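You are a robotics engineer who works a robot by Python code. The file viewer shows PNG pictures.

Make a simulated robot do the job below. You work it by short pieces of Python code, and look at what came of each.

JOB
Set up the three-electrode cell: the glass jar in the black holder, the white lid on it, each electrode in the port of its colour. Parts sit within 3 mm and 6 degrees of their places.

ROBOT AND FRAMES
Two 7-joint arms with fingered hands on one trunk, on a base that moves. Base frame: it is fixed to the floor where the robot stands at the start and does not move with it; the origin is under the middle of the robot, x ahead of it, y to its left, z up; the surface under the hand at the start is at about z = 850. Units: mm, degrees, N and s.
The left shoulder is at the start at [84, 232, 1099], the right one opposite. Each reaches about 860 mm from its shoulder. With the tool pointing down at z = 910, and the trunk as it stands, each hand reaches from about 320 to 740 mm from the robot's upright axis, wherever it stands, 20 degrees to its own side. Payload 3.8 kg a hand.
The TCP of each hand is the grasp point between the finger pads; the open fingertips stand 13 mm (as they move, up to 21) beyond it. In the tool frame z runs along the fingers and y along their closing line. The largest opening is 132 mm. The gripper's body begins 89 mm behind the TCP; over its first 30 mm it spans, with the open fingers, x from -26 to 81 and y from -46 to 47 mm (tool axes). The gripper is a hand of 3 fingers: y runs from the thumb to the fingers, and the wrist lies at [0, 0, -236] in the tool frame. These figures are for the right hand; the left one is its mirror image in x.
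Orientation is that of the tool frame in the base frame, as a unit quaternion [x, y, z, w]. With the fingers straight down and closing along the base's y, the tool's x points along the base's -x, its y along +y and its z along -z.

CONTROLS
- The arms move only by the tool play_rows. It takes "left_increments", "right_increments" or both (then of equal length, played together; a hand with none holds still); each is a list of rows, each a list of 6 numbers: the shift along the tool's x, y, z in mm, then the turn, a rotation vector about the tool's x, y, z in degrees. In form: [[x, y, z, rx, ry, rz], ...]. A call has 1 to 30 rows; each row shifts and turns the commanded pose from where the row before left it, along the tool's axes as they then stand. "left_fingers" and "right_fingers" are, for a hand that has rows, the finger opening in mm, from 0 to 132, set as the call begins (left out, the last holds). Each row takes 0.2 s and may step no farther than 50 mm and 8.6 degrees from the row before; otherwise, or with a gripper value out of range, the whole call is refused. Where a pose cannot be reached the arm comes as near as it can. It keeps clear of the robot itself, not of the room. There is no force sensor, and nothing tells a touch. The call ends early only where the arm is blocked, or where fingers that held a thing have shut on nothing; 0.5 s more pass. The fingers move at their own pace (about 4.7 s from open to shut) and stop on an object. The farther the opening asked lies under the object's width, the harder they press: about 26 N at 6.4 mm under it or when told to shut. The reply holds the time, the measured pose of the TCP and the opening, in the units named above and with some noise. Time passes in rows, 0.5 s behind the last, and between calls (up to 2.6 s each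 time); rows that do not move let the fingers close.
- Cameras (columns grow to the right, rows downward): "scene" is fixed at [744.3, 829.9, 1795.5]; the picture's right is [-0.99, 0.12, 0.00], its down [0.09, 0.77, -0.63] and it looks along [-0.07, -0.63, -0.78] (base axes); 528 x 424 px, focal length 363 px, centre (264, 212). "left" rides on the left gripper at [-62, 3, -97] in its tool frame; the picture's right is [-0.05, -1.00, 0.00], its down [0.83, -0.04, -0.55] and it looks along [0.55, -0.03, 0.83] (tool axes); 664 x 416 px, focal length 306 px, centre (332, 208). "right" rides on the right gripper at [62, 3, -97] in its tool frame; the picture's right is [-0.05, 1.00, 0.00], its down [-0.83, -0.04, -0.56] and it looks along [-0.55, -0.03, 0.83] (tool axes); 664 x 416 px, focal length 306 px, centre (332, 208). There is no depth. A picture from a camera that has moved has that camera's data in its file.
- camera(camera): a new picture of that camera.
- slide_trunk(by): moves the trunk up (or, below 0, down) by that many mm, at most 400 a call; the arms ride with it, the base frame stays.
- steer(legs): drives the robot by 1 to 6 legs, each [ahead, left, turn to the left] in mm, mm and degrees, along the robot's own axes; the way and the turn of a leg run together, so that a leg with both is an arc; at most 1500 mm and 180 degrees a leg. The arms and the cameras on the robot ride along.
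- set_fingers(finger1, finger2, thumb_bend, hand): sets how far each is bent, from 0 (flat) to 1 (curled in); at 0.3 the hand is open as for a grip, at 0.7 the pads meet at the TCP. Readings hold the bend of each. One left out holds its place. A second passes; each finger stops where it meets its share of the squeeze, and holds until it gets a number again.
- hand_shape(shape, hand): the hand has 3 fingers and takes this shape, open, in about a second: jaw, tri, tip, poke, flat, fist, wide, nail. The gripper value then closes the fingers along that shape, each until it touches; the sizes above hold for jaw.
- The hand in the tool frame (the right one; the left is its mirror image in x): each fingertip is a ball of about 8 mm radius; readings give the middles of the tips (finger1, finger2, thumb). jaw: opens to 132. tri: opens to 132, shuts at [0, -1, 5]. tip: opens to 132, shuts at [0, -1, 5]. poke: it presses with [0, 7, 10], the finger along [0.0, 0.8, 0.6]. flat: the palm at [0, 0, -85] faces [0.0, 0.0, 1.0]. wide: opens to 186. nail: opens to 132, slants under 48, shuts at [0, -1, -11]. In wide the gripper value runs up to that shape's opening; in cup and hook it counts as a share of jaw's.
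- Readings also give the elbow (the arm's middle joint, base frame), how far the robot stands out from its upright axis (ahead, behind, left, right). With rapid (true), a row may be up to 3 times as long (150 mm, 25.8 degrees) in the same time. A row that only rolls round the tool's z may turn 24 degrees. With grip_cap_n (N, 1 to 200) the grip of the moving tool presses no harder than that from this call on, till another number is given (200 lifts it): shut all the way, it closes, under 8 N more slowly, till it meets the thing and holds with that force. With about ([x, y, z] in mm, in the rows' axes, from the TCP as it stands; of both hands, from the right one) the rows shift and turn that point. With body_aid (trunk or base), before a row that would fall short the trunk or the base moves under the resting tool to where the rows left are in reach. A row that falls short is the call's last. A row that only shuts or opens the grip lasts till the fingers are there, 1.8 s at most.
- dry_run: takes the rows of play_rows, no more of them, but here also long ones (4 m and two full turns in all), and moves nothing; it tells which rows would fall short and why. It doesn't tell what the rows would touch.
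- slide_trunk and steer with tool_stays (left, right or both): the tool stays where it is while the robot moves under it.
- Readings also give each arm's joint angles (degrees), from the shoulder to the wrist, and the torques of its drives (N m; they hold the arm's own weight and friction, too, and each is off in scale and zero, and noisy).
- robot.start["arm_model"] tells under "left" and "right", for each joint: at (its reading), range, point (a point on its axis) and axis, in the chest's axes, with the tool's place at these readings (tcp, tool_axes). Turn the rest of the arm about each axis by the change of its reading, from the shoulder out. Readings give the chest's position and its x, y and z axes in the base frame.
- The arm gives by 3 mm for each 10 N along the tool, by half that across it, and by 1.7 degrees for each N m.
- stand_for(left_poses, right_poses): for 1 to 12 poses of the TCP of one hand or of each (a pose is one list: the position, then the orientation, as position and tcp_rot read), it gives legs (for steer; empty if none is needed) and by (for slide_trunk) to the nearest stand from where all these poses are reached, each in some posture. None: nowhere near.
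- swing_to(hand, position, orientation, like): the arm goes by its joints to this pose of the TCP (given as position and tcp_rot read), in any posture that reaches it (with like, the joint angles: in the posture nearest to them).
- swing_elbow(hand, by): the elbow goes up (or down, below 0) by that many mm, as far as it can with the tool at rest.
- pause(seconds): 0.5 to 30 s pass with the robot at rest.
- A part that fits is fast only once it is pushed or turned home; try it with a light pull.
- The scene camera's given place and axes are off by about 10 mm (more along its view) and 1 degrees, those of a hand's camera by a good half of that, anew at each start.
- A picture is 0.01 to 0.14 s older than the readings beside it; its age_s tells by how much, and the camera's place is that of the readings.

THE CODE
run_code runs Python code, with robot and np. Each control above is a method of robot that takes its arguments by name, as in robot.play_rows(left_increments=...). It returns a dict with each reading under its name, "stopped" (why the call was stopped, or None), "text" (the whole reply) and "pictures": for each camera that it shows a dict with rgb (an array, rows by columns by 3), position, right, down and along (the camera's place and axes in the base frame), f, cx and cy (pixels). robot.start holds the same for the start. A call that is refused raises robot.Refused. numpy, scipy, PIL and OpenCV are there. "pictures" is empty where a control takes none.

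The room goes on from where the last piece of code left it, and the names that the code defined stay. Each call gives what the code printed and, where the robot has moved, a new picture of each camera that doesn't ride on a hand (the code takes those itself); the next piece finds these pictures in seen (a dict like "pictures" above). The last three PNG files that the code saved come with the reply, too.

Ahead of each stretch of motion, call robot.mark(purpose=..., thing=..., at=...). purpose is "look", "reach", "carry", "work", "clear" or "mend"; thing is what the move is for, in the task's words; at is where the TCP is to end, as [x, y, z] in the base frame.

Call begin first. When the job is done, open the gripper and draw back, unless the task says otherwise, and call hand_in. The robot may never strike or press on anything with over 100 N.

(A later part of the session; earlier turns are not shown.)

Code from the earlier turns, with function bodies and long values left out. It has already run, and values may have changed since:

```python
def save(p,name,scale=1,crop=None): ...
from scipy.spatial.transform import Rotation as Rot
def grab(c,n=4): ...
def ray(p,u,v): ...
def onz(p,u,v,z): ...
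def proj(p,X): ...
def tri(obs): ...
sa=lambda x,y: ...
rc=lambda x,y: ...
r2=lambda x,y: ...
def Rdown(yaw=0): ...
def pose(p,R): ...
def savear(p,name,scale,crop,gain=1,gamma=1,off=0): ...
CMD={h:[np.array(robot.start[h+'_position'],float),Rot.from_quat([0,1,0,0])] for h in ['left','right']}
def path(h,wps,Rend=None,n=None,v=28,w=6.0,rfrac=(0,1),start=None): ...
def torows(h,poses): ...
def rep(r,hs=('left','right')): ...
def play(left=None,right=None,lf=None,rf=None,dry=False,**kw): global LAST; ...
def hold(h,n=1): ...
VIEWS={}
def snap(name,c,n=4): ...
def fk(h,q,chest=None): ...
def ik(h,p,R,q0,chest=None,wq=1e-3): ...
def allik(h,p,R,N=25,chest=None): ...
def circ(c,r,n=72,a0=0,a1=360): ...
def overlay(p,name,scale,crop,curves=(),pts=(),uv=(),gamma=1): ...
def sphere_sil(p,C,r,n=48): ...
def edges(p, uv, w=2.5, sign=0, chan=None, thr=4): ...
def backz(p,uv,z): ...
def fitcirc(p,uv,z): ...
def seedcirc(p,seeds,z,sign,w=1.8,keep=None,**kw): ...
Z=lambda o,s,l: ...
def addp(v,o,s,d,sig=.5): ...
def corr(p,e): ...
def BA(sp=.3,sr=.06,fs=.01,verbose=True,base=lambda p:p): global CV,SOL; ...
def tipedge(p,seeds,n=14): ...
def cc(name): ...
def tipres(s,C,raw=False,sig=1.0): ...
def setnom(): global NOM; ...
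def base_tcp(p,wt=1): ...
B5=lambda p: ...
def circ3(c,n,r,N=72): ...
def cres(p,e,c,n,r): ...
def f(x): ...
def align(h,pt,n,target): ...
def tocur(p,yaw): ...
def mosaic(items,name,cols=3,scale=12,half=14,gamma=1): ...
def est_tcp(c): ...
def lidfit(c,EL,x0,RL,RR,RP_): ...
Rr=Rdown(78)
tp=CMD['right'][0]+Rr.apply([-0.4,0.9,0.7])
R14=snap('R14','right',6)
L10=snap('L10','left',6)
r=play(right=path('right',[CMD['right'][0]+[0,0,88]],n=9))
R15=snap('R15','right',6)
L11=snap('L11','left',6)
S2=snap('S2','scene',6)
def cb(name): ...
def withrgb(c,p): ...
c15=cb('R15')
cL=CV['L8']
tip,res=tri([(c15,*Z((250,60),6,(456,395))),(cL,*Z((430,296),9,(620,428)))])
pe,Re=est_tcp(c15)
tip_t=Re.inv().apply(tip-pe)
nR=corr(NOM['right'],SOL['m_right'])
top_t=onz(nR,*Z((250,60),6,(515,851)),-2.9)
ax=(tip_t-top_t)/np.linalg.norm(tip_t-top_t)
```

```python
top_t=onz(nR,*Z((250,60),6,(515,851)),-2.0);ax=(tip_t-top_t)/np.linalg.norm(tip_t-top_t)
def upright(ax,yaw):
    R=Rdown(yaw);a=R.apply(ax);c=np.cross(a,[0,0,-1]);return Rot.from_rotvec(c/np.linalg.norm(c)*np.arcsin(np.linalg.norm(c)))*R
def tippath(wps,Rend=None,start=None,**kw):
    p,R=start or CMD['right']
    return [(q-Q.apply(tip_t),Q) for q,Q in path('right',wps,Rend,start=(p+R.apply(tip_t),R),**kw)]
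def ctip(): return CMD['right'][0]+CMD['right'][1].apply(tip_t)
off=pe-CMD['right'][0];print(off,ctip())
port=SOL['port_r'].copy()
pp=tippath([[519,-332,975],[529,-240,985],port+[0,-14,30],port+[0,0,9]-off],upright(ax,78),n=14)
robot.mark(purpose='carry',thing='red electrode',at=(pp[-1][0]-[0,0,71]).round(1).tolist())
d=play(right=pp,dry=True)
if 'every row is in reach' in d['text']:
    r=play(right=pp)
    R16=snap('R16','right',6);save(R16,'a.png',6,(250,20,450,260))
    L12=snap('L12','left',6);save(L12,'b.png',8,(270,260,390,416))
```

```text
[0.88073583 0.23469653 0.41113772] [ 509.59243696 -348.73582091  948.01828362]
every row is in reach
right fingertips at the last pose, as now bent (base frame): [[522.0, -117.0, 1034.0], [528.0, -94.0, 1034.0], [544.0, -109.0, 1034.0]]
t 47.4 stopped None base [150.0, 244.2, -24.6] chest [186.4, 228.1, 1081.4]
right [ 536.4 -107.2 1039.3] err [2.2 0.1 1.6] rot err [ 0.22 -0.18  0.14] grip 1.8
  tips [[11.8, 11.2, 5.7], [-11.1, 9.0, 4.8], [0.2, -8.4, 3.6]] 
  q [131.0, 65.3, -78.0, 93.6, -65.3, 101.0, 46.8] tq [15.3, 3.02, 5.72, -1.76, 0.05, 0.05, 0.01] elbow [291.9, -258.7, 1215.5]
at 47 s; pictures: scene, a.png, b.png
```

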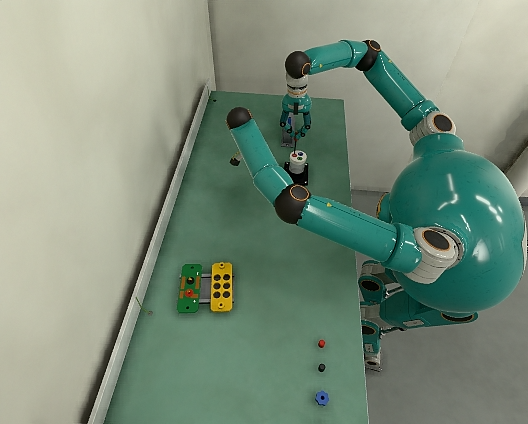

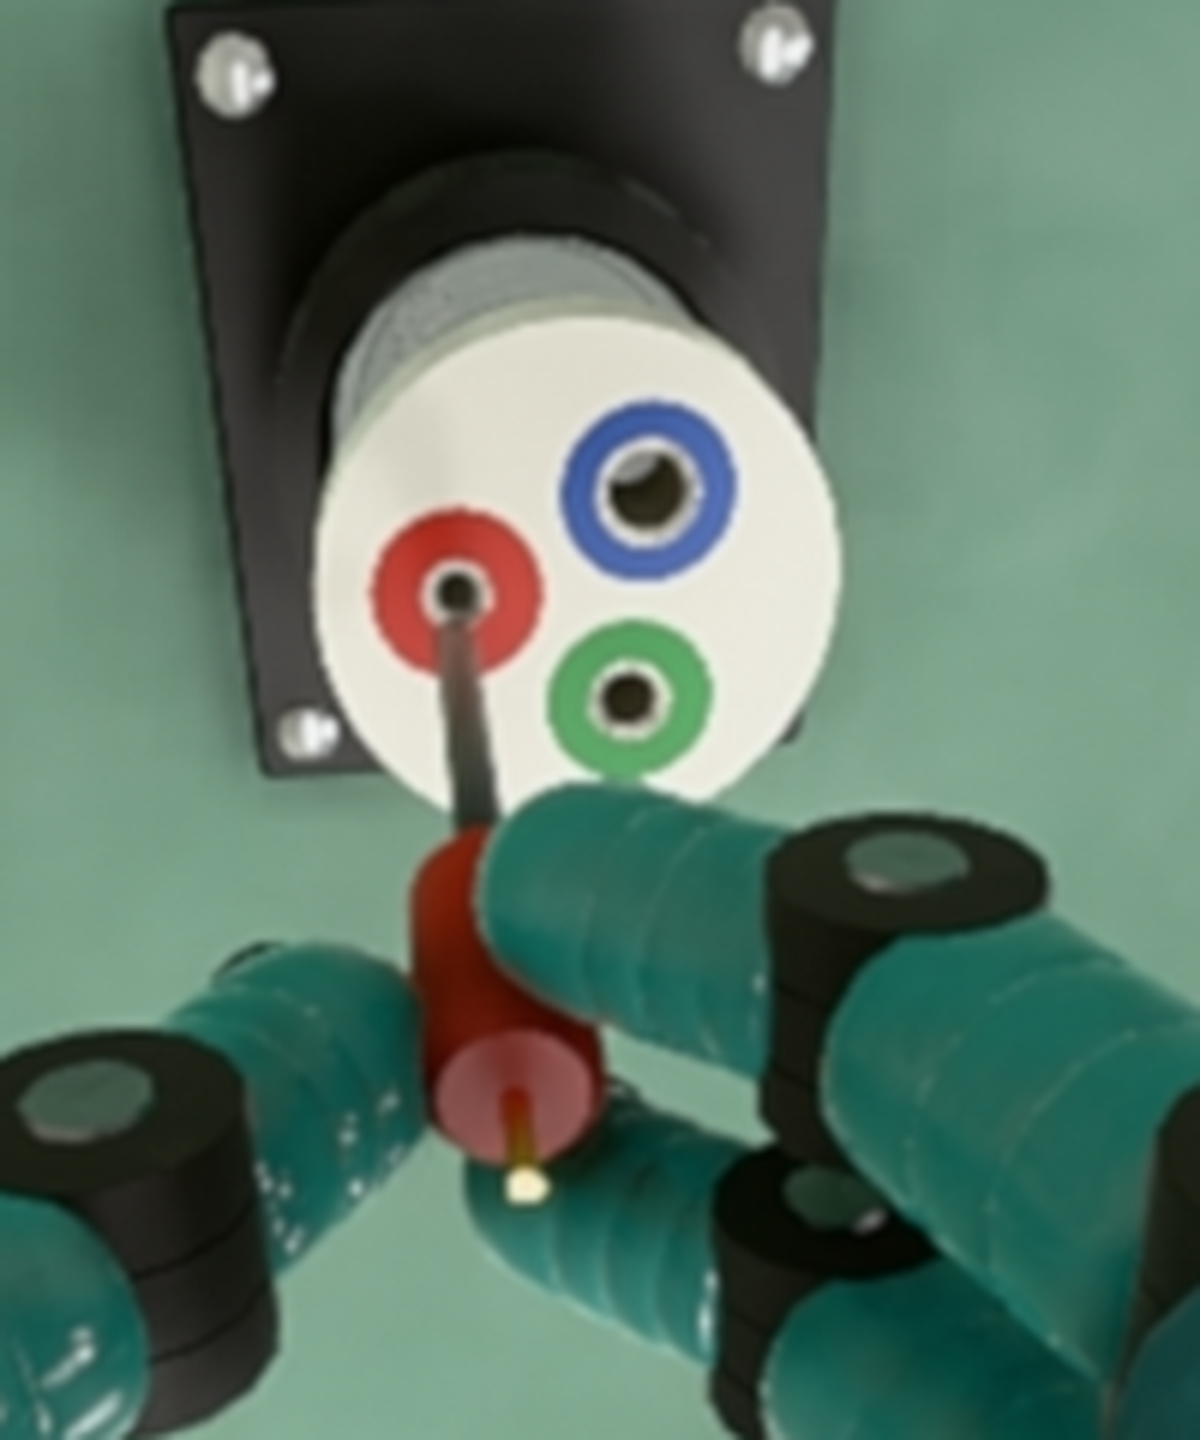

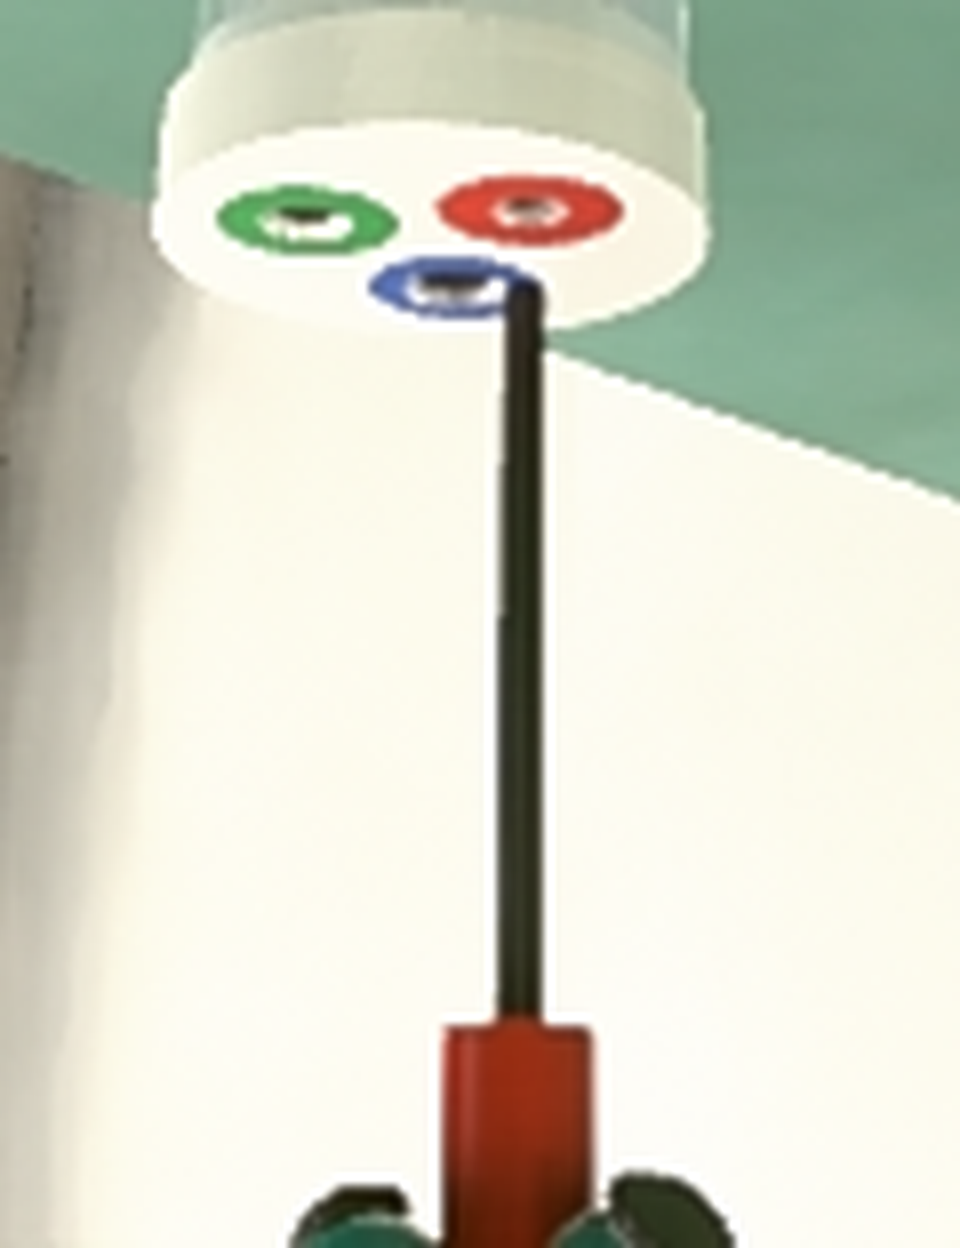

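```python
def relcheck(nameR,tipR,tipL,portR,portL,topR,shaftL):
    c=cb(nameR)
    t,r1=tri([(c,*tipR),(cL,*tipL)]);p,r2=tri([(c,*portR),(cL,*portL)])
    n1=np.cross(ray(c,*tipR)[1],ray(c,*topR)[1]);n2=np.cross(ray(cL,*tipL)[1],ray(cL,*shaftL)[1]);a=np.cross(n1,n2);a/=np.linalg.norm(a)*np.sign(a[2])
    print('tip',t.round(2),r1,'port',p.round(2),r2,'\ntip-port',(t-p).round(2),'tilt',np.degrees(a[:2]).round(2));return t-p,a
zr=lambda x,y:Z((250,20),6,(x,y));zl=lambda x,y:Z((270,260),8,(x,y))
dv,av=relcheck('R16',zr(455.5,635),zl(524,286),zr(457,595),zl(531,210),zr(515,1091),zl(520,1010))
```

```text
tip [ 530.84 -105.4   949.99] [array([0.3, 0.2]), array([ 0.3, -0.1])] port [ 529.9  -106.75  941.41] [array([0.3, 0.2]), array([ 0.3, -0.1])] 
tip-port [0.93 1.35 8.57] tilt [-0.26 -0.72]
at 47 s; pictures: none, as the robot has not moved
```

```python
def fixR(av,k=1): return Rot.from_rotvec(k*np.cross(av,[0,0,1]))*CMD['right'][1]
r=play(right=tippath([ctip()-dv+[0,0,2.5]],fixR(av),n=2))
R17=snap('R17','right',6);save(R17,'a.png',12,(295,75,395,165))
L13=snap('L13','left',6);save(L13,'b.png',8,(270,260,390,416))
```

```text
t 48.2 stopped None base [150.0, 244.2, -24.6] chest [186.5, 228.2, 1081.4]
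right [ 534.8 -107.  1032.1] err [1.1 0.5 0.5] rot err [-0.1  -0.25  0.33] grip 1.8
  tips [[11.8, 11.2, 5.7], [-11.1, 9.0, 4.8], [0.2, -8.4, 3.6]] 
  q [130.7, 65.2, -78.4, 94.7, -66.2, 100.8, 47.4] tq [14.96, 3.35, 5.81, -1.6, 0.02, 0.05, 0.03] elbow [295.1, -256.6, 1212.8]
at 48 s; pictures: scene, a.png, b.png
```

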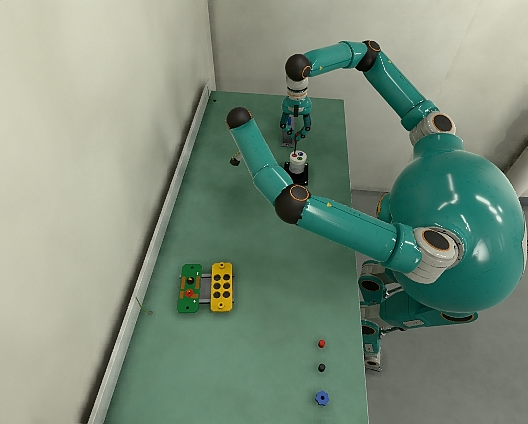

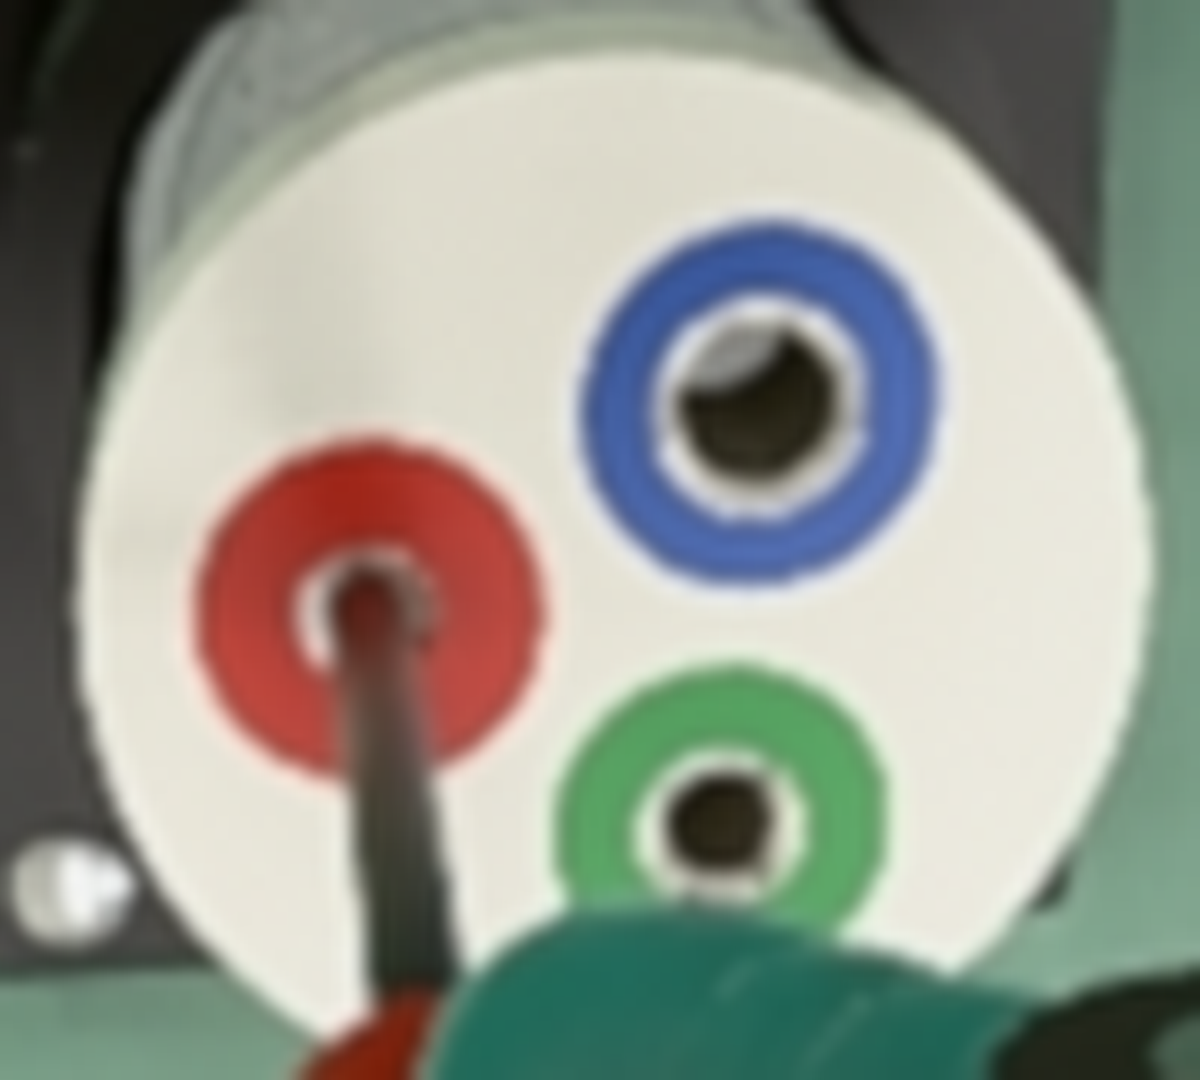

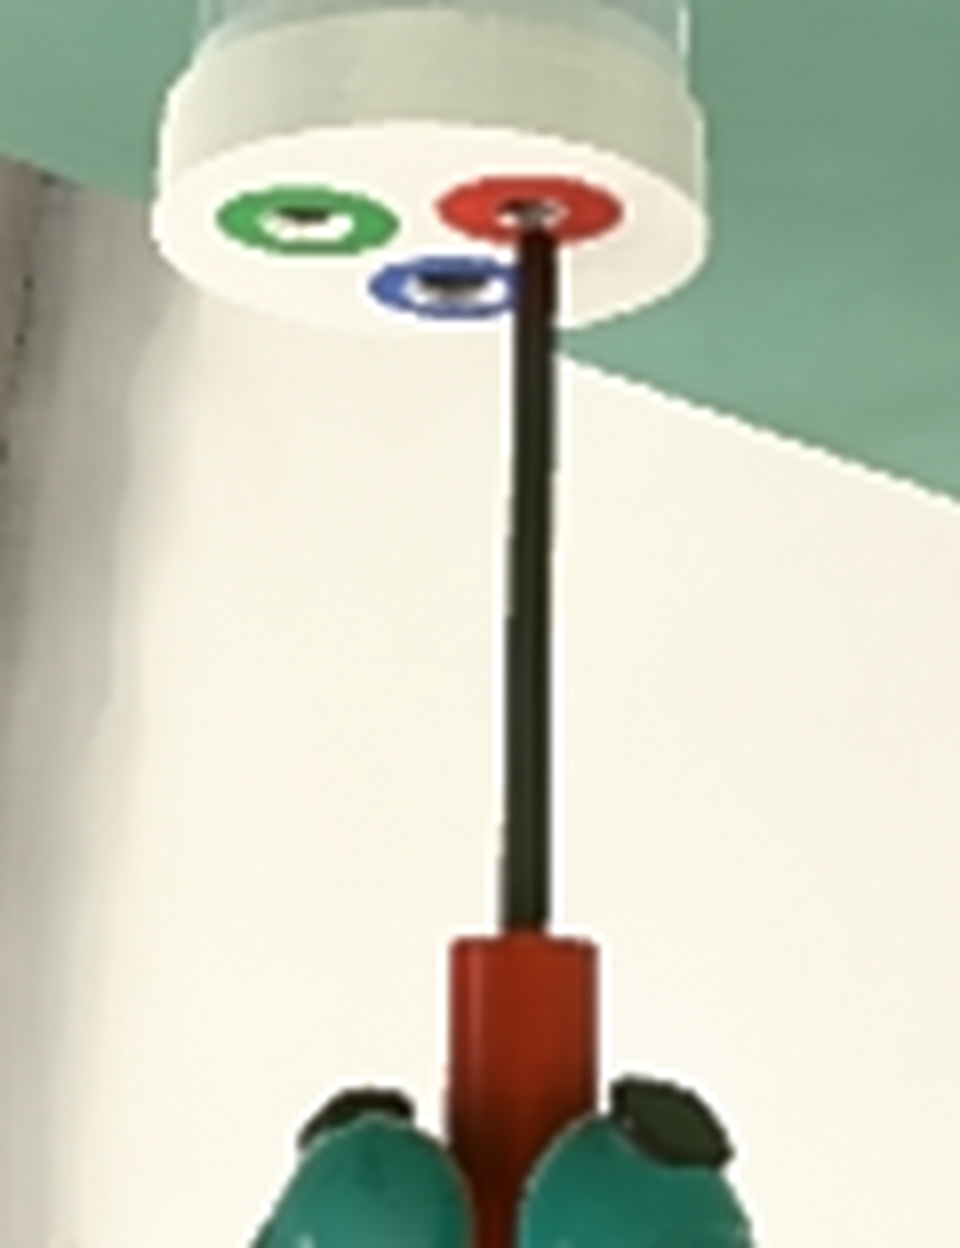

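```python
def pinpos(p,near,w=9):
    a=np.array(p['rgb']);u,v=int(near[0]),int(near[1]);s=a[v-w:v+w+1,u-w:u+w+1]
    m=np.minimum(s[...,0],s[...,1]);m=np.clip(m-0.75*m.max(),0,None);yy,xx=np.mgrid[v-w:v+w+1,u-w:u+w+1]
    return np.array([(m*xx).sum()/m.sum()+.5,(m*yy).sum()/m.sum()+.5])
pin0=pinpos(R17,(337.7,217.5));print(pin0)
r=play(right=tippath([ctip()+[0,0.45,-1.5],ctip()+[0,0.45,-11]],n=3))
R18=snap('R18','right',3);pin1=pinpos(R18,pin0);print(pin1)
if np.linalg.norm(pin1-pin0)<1.2:
    r=play(right=tippath([ctip()+[0,0,-50]],n=8))
R19=snap('R19','right',4);print(pinpos(R19,pin0));save(R19,'a.png',5,(230,60,470,280))
L14=snap('L14','left',6);save(L14,'b.png',7,(260,200,410,370))
```

```text
[337.71348315 217.75077349]
t 49.1 stopped None base [150.0, 244.2, -24.6] chest [186.4, 228.1, 1081.4]
right [ 534.9 -107.6 1021.1] err [ 1.2 -0.5  0.5] rot err [-0.01 -0.18  0.33] grip 1.8
  tips [[11.8, 11.2, 5.7], [-11.1, 9.0, 4.8], [0.2, -8.4, 3.6]] 
  q [129.6, 65.4, -78.6, 95.7, -66.9, 99.6, 47.7] tq [15.02, 3.5, 5.74, -1.41, 0.03, 0.04, 0.03] elbow [292.3, -258.4, 1211.0]
[337.80016816 217.54288117]
t 51.0 stopped None base [150.0, 244.2, -24.6] chest [186.4, 228.1, 1081.4]
right [ 535.4 -107.4  971.1] err [ 1.7 -0.3  0.5] rot err [-0.01 -0.18  0.33] grip 1.8
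  tips [[11.8, 11.2, 5.7], [-11.1, 9.0, 4.8], [0.2, -8.4, 3.6]] 
  q [124.6, 65.7, -79.8, 99.8, -70.6, 94.3, 49.0] tq [15.24, 3.87, 6.02, -1.27, 0.0, 0.09, 0.01] elbow [291.6, -264.8, 1183.4]
[337.8555644  217.52737408]
at 51 s; pictures: scene, a.png, b.png
```

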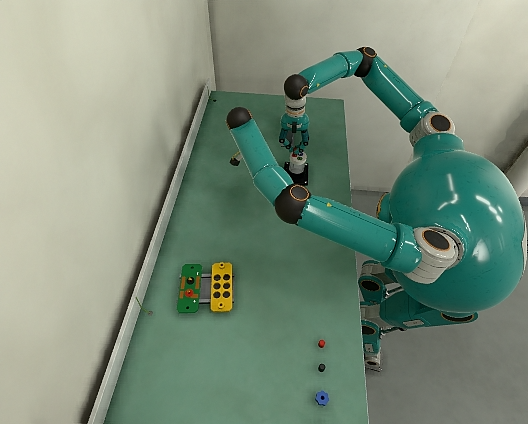

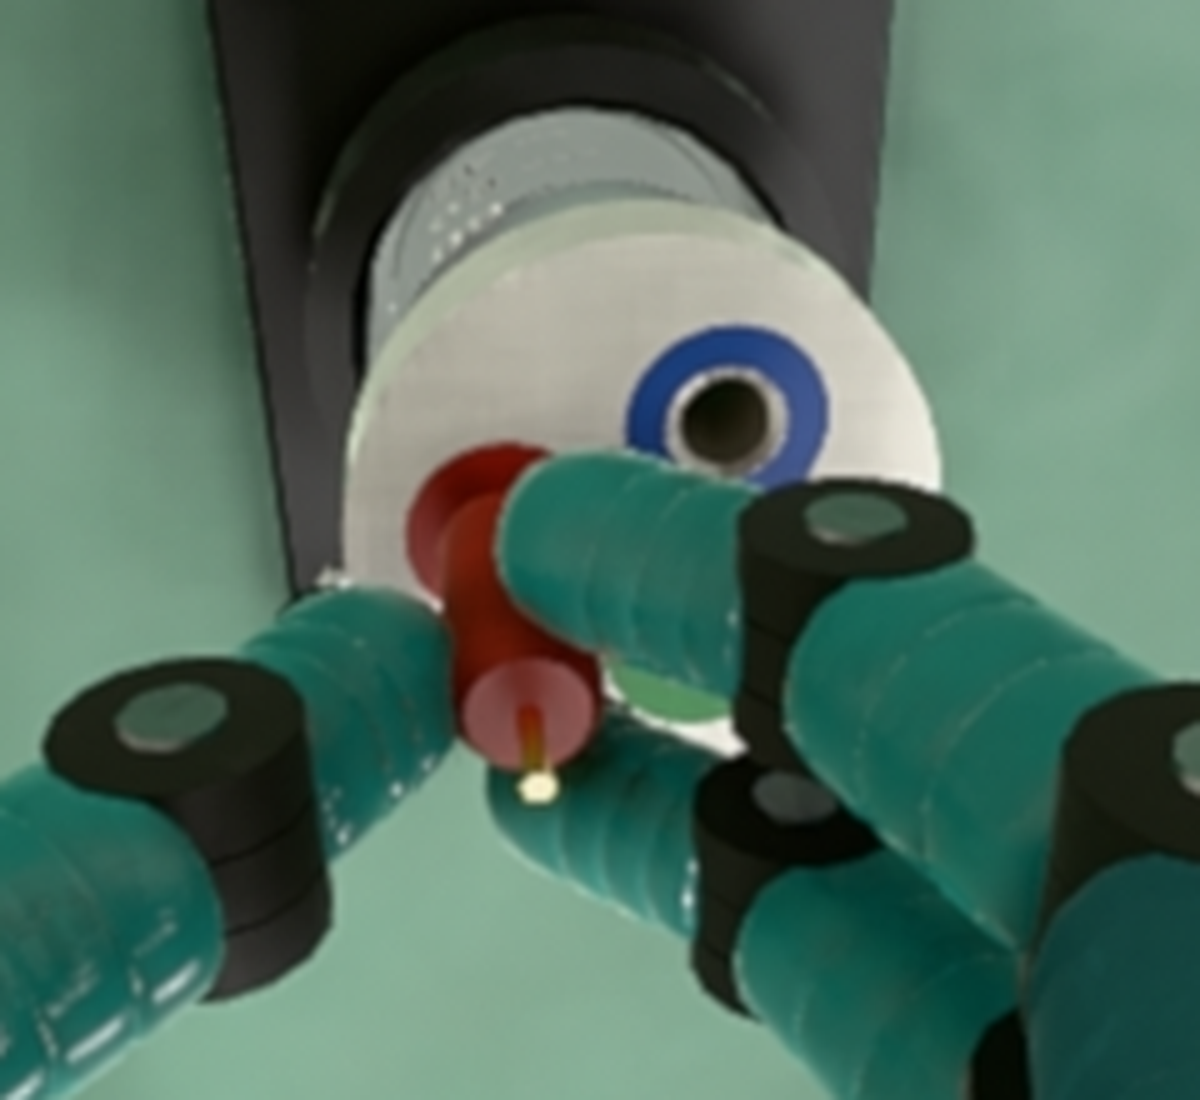

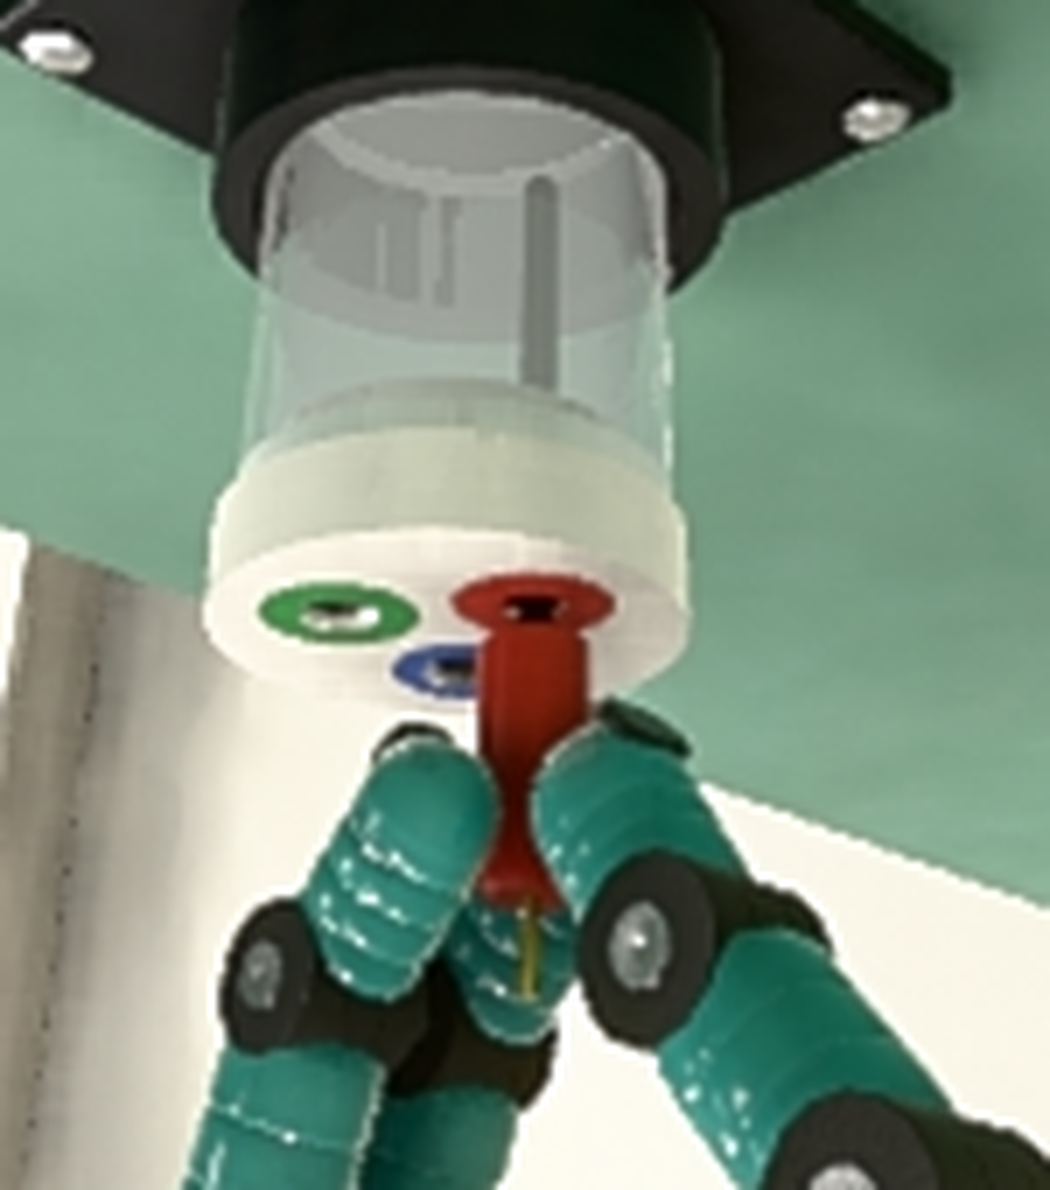

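```python
r=play(right=tippath([ctip()+[-0.3,0,-5.2]],n=2))
R20=snap('R20','right',3);print(pinpos(R20,pin0))
L15=snap('L15','left',4);save(L15,'a.png',6,(260,200,410,370))
ax0=np.array([0,-.05,1]);ax0/=np.linalg.norm(ax0)
Rg=upright(ax0,90);tp=SOL['cap_g']-Rg.apply([0.3,4.7,-2.0])-[1.0,-0.3,0.7];print(tp)
p0,Q0=CMD['right'];a=[(p0+[0,0,.7],Q0)]*3
b=path('right',[p0+[0,0,28],[528,-150,1012],[506,-355,1008],tp+[0,0,34]],Rg,n=14,rfrac=(.12,.9),start=a[-1])
c_=path('right',[tp],n=4,start=b[-1])
d=play(right=a+b+c_,dry=True)
```

```text
t 51.9 stopped None base [150.0, 244.2, -24.6] chest [186.4, 228.1, 1081.4]
right [ 534.3 -106.9  964.8] err [ 0.9  0.2 -0.6] rot err [-0.01 -0.18  0.33] grip 1.8
  tips [[11.8, 11.2, 5.7], [-11.1, 9.0, 4.8], [0.2, -8.4, 3.6]] 
  q [124.1, 65.7, -79.9, 100.1, -71.0, 93.8, 49.2] tq [15.27, 3.42, 5.99, -1.17, 0.0, 0.08, 0.01] elbow [293.6, -268.1, 1183.4]
[337.81792453 217.70031447]
[ 501.87063982 -390.32140511  948.65776053]
every row is in reach
right fingertips at the last pose, as now bent (base frame): [[492.0, -402.0, 945.0], [494.0, -378.0, 945.0], [512.0, -390.0, 945.0]]
at 52 s; pictures: scene, a.png
```

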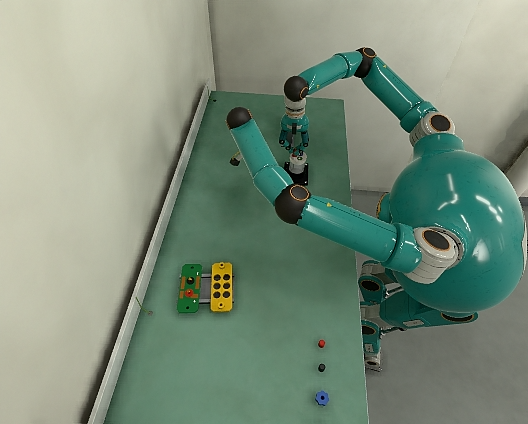

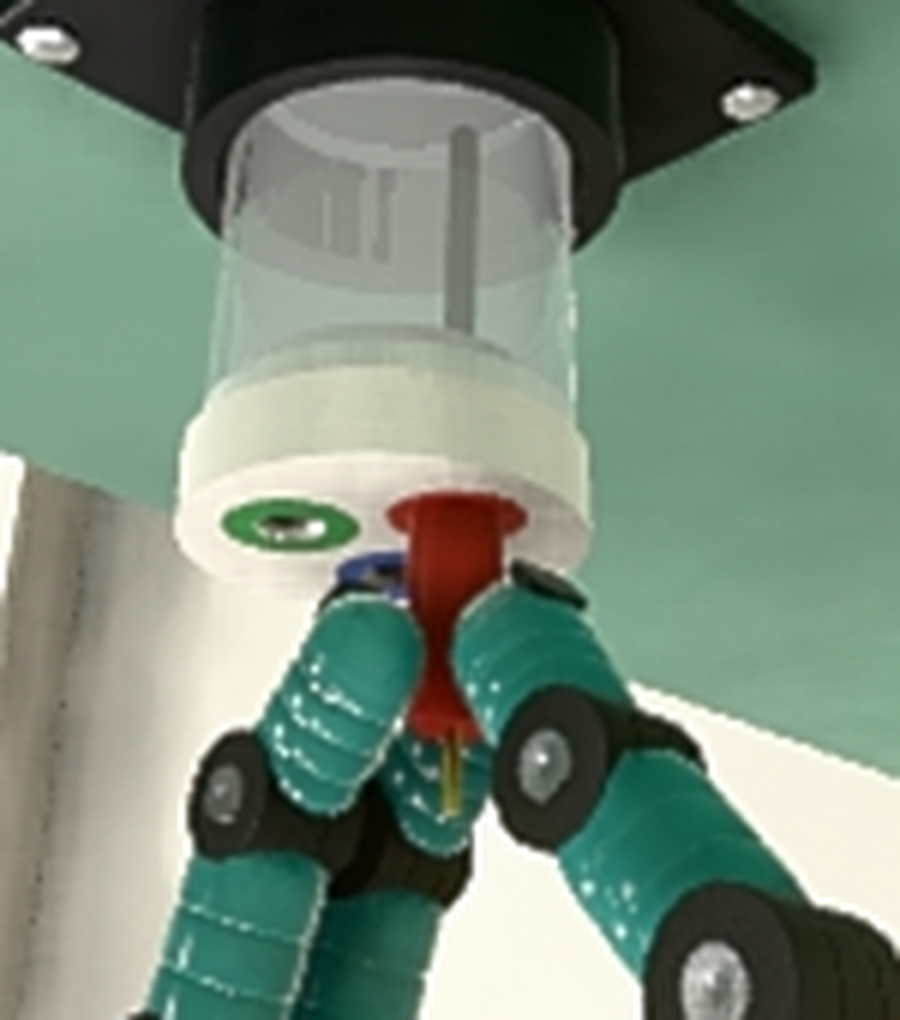

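```python
robot.mark(purpose='clear',thing='red electrode',at=(p0+[0,0,38]).round(1).tolist())
a=[(p0,Q0)]*3
r=play(right=a+path('right',[p0+[0,0,38]],n=3),rf=22)
L16=snap('L16','left',4);save(L16,'a.png',5,(260,200,410,390))
robot.mark(purpose='reach',thing='green electrode',at=tp.round(1).tolist())
b=path('right',[[528,-150,1012],[506,-360,1004],tp+[0,0,32]],Rg,n=12,rfrac=(0,.9))
c_=path('right',[tp],n=4,start=b[-1])
if not r['stopped'] and r['right_grip_width']>18:
    r=play(right=b+c_)
    R21=snap('R21','right',6);save(R21,'b.png',6,(230,110,430,280))
```

```text
t 54.1 stopped None base [150.0, 244.2, -24.6] chest [185.8, 229.6, 1083.1]
right [ 534.5 -108.3 1004.2] err [ 1.1 -1.2  0.8] rot err [-0.03 -0.34  0.16] grip 23.3
  tips [[12.1, 20.2, 4.9], [-11.7, 18.2, 5.3], [0.3, -20.3, 3.6]] 
  q [127.9, 65.6, -79.3, 97.3, -68.0, 97.5, 48.1] tq [15.6, 2.58, 6.1, -1.71, 0.1, 0.18, -0.01] elbow [290.1, -260.5, 1203.3]
t 57.5 stopped None base [150.0, 244.2, -24.6] chest [187.0, 228.8, 1081.9]
right [ 504.  -391.3  949.4] err [ 2.1 -1.   0.7] rot err [-0.09  0.3  -0.16] grip 23.3
  tips [[12.1, 20.2, 4.9], [-11.7, 18.2, 5.3], [0.3, -20.3, 3.6]] 
  q [114.7, 77.6, -81.2, 64.9, -79.2, 97.3, -11.4] tq [15.11, 5.07, 5.24, -0.61, 0.0, 0.06, 0.06] elbow [230.6, -303.8, 1157.2]
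at 58 s; pictures: scene, a.png, b.png
```

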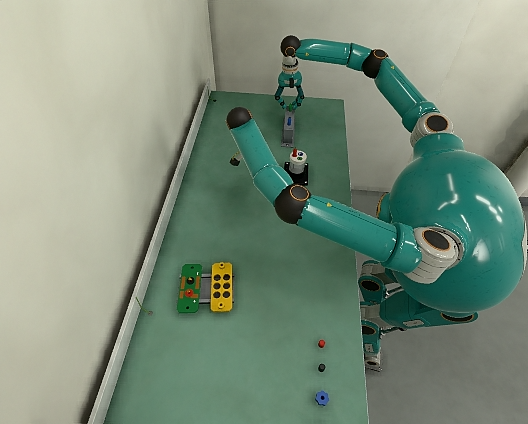

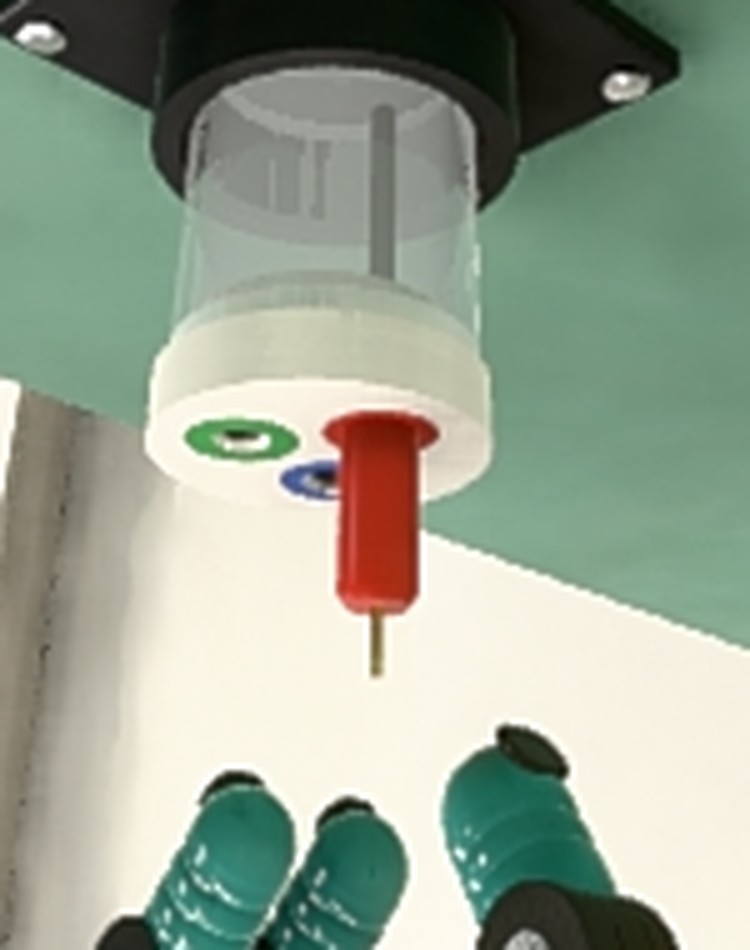

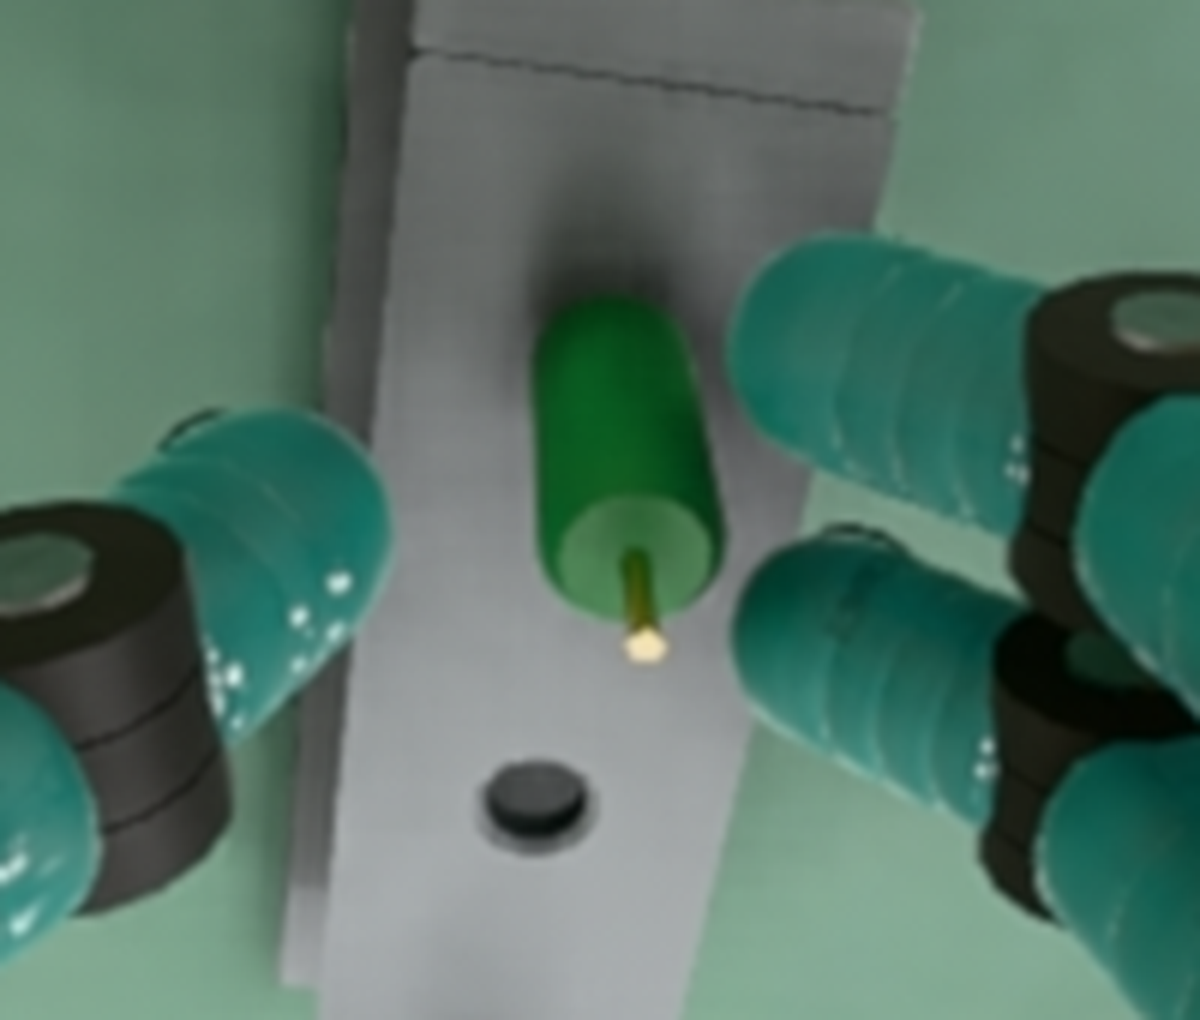

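```python
tp=CMD['right'][0]+Rg.apply([0,0.8,0])
r=play(right=[(tp,Rg)]*6,rf=0,grip_cap_n=6)
R22=snap('R22','right',4);save(R22,'a.png',4,(230,110,430,280));pin0=pinpos(R22,(337.5,217.5));print(pin0,r['right_bend'])
if r['right_grip_width']<5 and np.linalg.norm(pin0-[337,217.5])<4:
    robot.mark(purpose='carry',thing='green electrode',at=[519,-89,966])
    r=play(right=path('right',[CMD['right'][0]+[0,0,88]],n=9))
    R23=snap('R23','right',6);save(R23,'b.png',6,(250,60,430,260));print(pinpos(R23,pin0))
    L17=snap('L17','left',6);save(L17,'c.png',6,(430,296,540,416))
```

```text
t 59.9 stopped None base [150.0, 244.2, -24.6] chest [187.0, 228.8, 1081.9]
right [ 501.9 -391.2  948.4] err [ 0.8 -0.9 -0.3] rot err [-0.09  0.14 -0.16] grip 3.6
  tips [[12.8, 9.8, 4.9], [-11.9, 9.0, 4.9], [0.0, -9.0, 3.1]] 
  q [114.6, 77.9, -81.1, 65.2, -79.1, 97.3, -11.3] tq [15.11, 4.49, 5.44, -0.9, -0.03, 0.1, 0.0] elbow [228.3, -305.7, 1157.3]
[336.52167819 216.47234162] [0.69, 0.69, 0.69]
t 62.2 stopped None base [150.0, 244.2, -24.6] chest [186.9, 228.9, 1082.2]
right [ 501.8 -391.3 1036.9] err [ 0.7 -1.   0.2] rot err [-0.09  0.14 -0.16] grip 3.6
  tips [[12.8, 9.8, 4.9], [-11.9, 9.0, 4.9], [0.0, -9.0, 3.1]] 
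  q [124.5, 75.1, -81.0, 56.2, -80.2, 107.8, -15.0] tq [15.25, 2.34, 4.59, -0.33, -0.06, 0.1, 0.05] elbow [245.6, -289.6, 1191.3]
[336.540562   216.43141926]
at 62 s; pictures: scene, a.png, b.png, c.png
```

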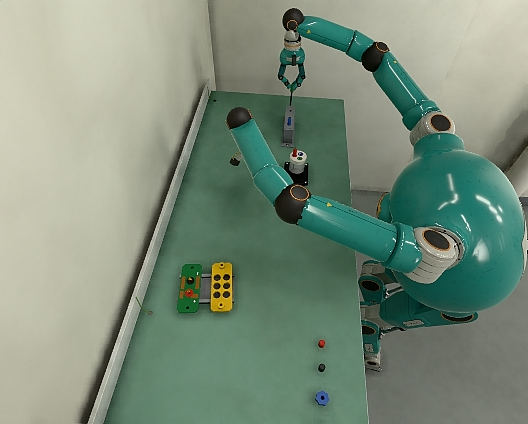

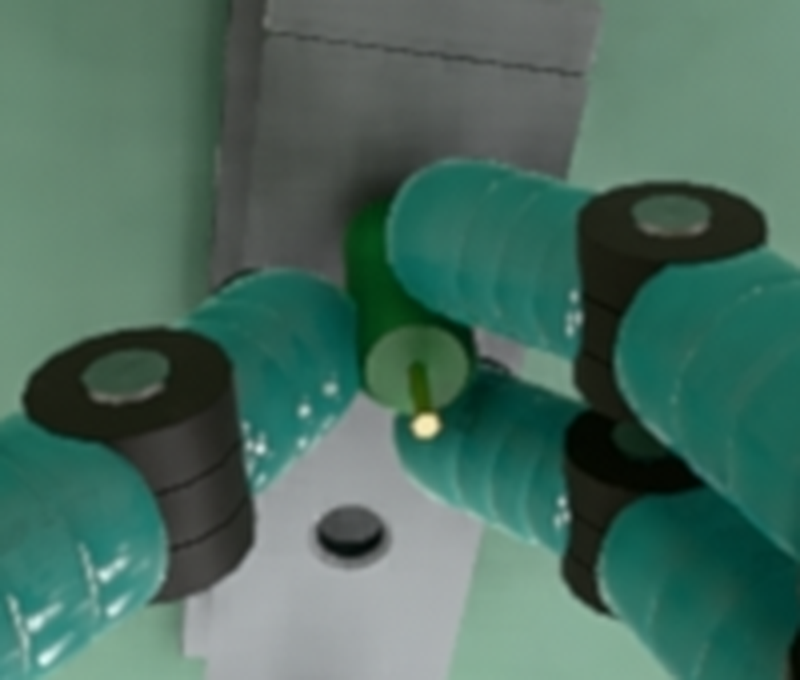

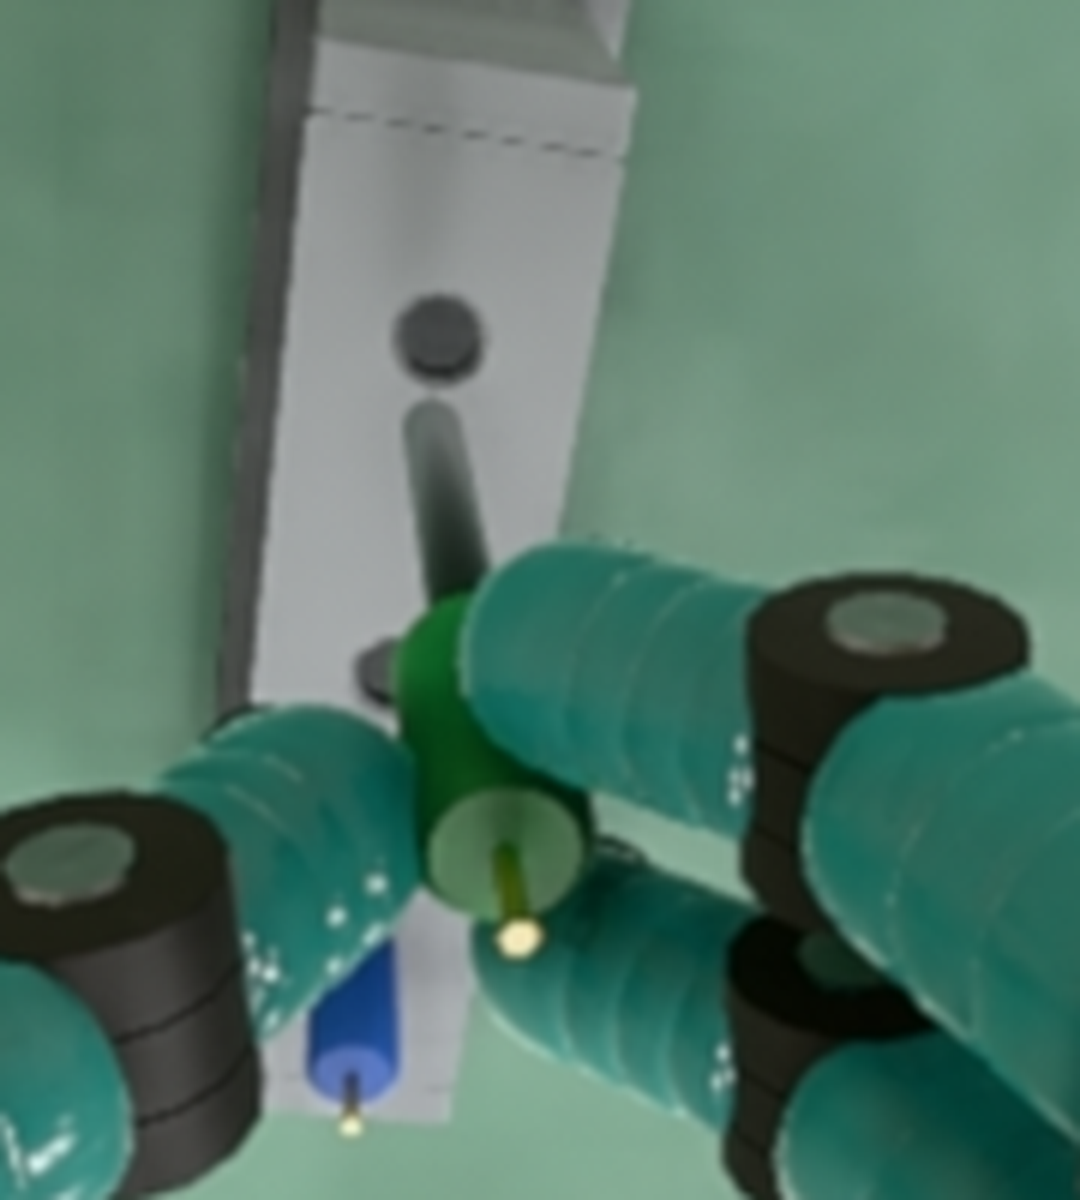

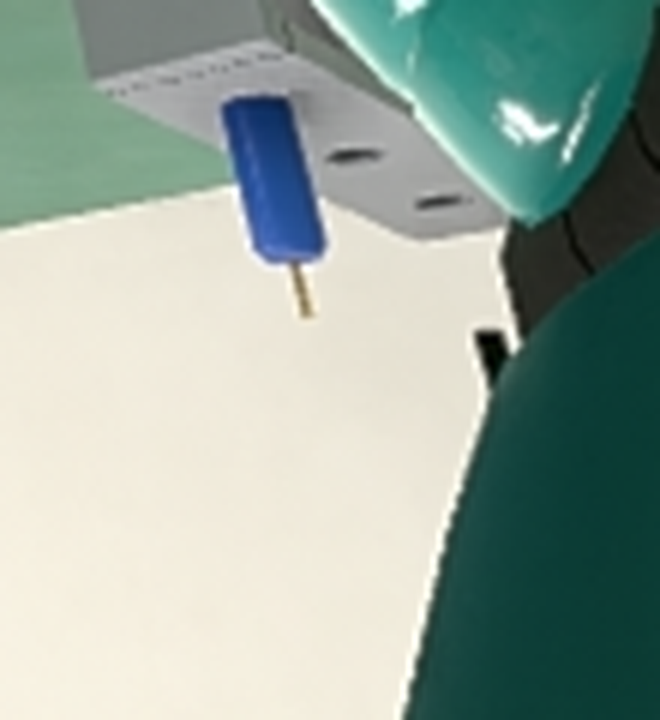

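```python
c=cb('R23')
tip,res=tri([(c,*Z((250,60),6,(431,425))),(cL,*(Z((430,296),6,(488,331))+[.7,0]))]);print(tip,res)
pe,Re=est_tcp(c);tip_t=Re.inv().apply(tip-pe)
top_t=onz(nR,*Z((250,60),6,(506,851)),-2.3);print(tip_t,top_t,np.linalg.norm(tip_t-top_t))
ax=(tip_t-top_t)/np.linalg.norm(tip_t-top_t);print(np.degrees(ax[:2]))
off=np.array([1.4,0.4,0.6]);port=SOL['port_g'].copy()
pp=tippath([[499,-370,975],[500,-250,992],port+[-3,-22,46],port+[0,0,25]-off,port+[0,0,7]-off],upright(ax,100),n=16)
robot.mark(purpose='carry',thing='green electrode',at=(pp[-1][0]-[0,0,65]).round(1).tolist())
d=play(right=pp,dry=True)
if 'every row is in reach' in d['text'] and 80<np.linalg.norm(tip_t-top_t)<93:
    r=play(right=pp)
    R24=snap('R24','right',6);save(R24,'a.png',6,(220,20,420,240));print(pinpos(R24,pin0))
    L18=snap('L18','left',6);save(L18,'b.png',8,(270,260,390,416))
```

```text
[ 500.39036002 -389.80087495  949.82811091] [array([0.3, 0.1]), array([ 0.2, -0. ])]
[-1.01803885 -2.72995588 86.90355196] [ 0.95161056  4.40941936 -2.3       ] 89.51046799588677
[-1.26077543 -4.56992438]
every row is in reach
right fingertips at the last pose, as now bent (base frame): [[510.0, -102.0, 1031.0], [506.0, -78.0, 1030.0], [526.0, -87.0, 1030.0]]
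t 65.8 stopped None base [150.0, 244.2, -24.6] chest [186.9, 228.9, 1082.3]
right [ 517.7  -87.9 1035. ] err [0.7 0.3 0.5] rot err [-0.04 -0.16 -0.09] grip 3.6
  tips [[12.8, 9.8, 4.9], [-11.9, 9.0, 4.9], [0.0, -9.0, 3.1]] 
  q [133.7, 64.5, -80.6, 99.1, -64.7, 100.9, 30.5] tq [14.54, 2.41, 5.75, -1.54, -0.03, 0.08, 0.04] elbow [291.1, -249.4, 1224.2]
[336.64882698 216.384989  ]
at 66 s; pictures: scene, a.png, b.png
```

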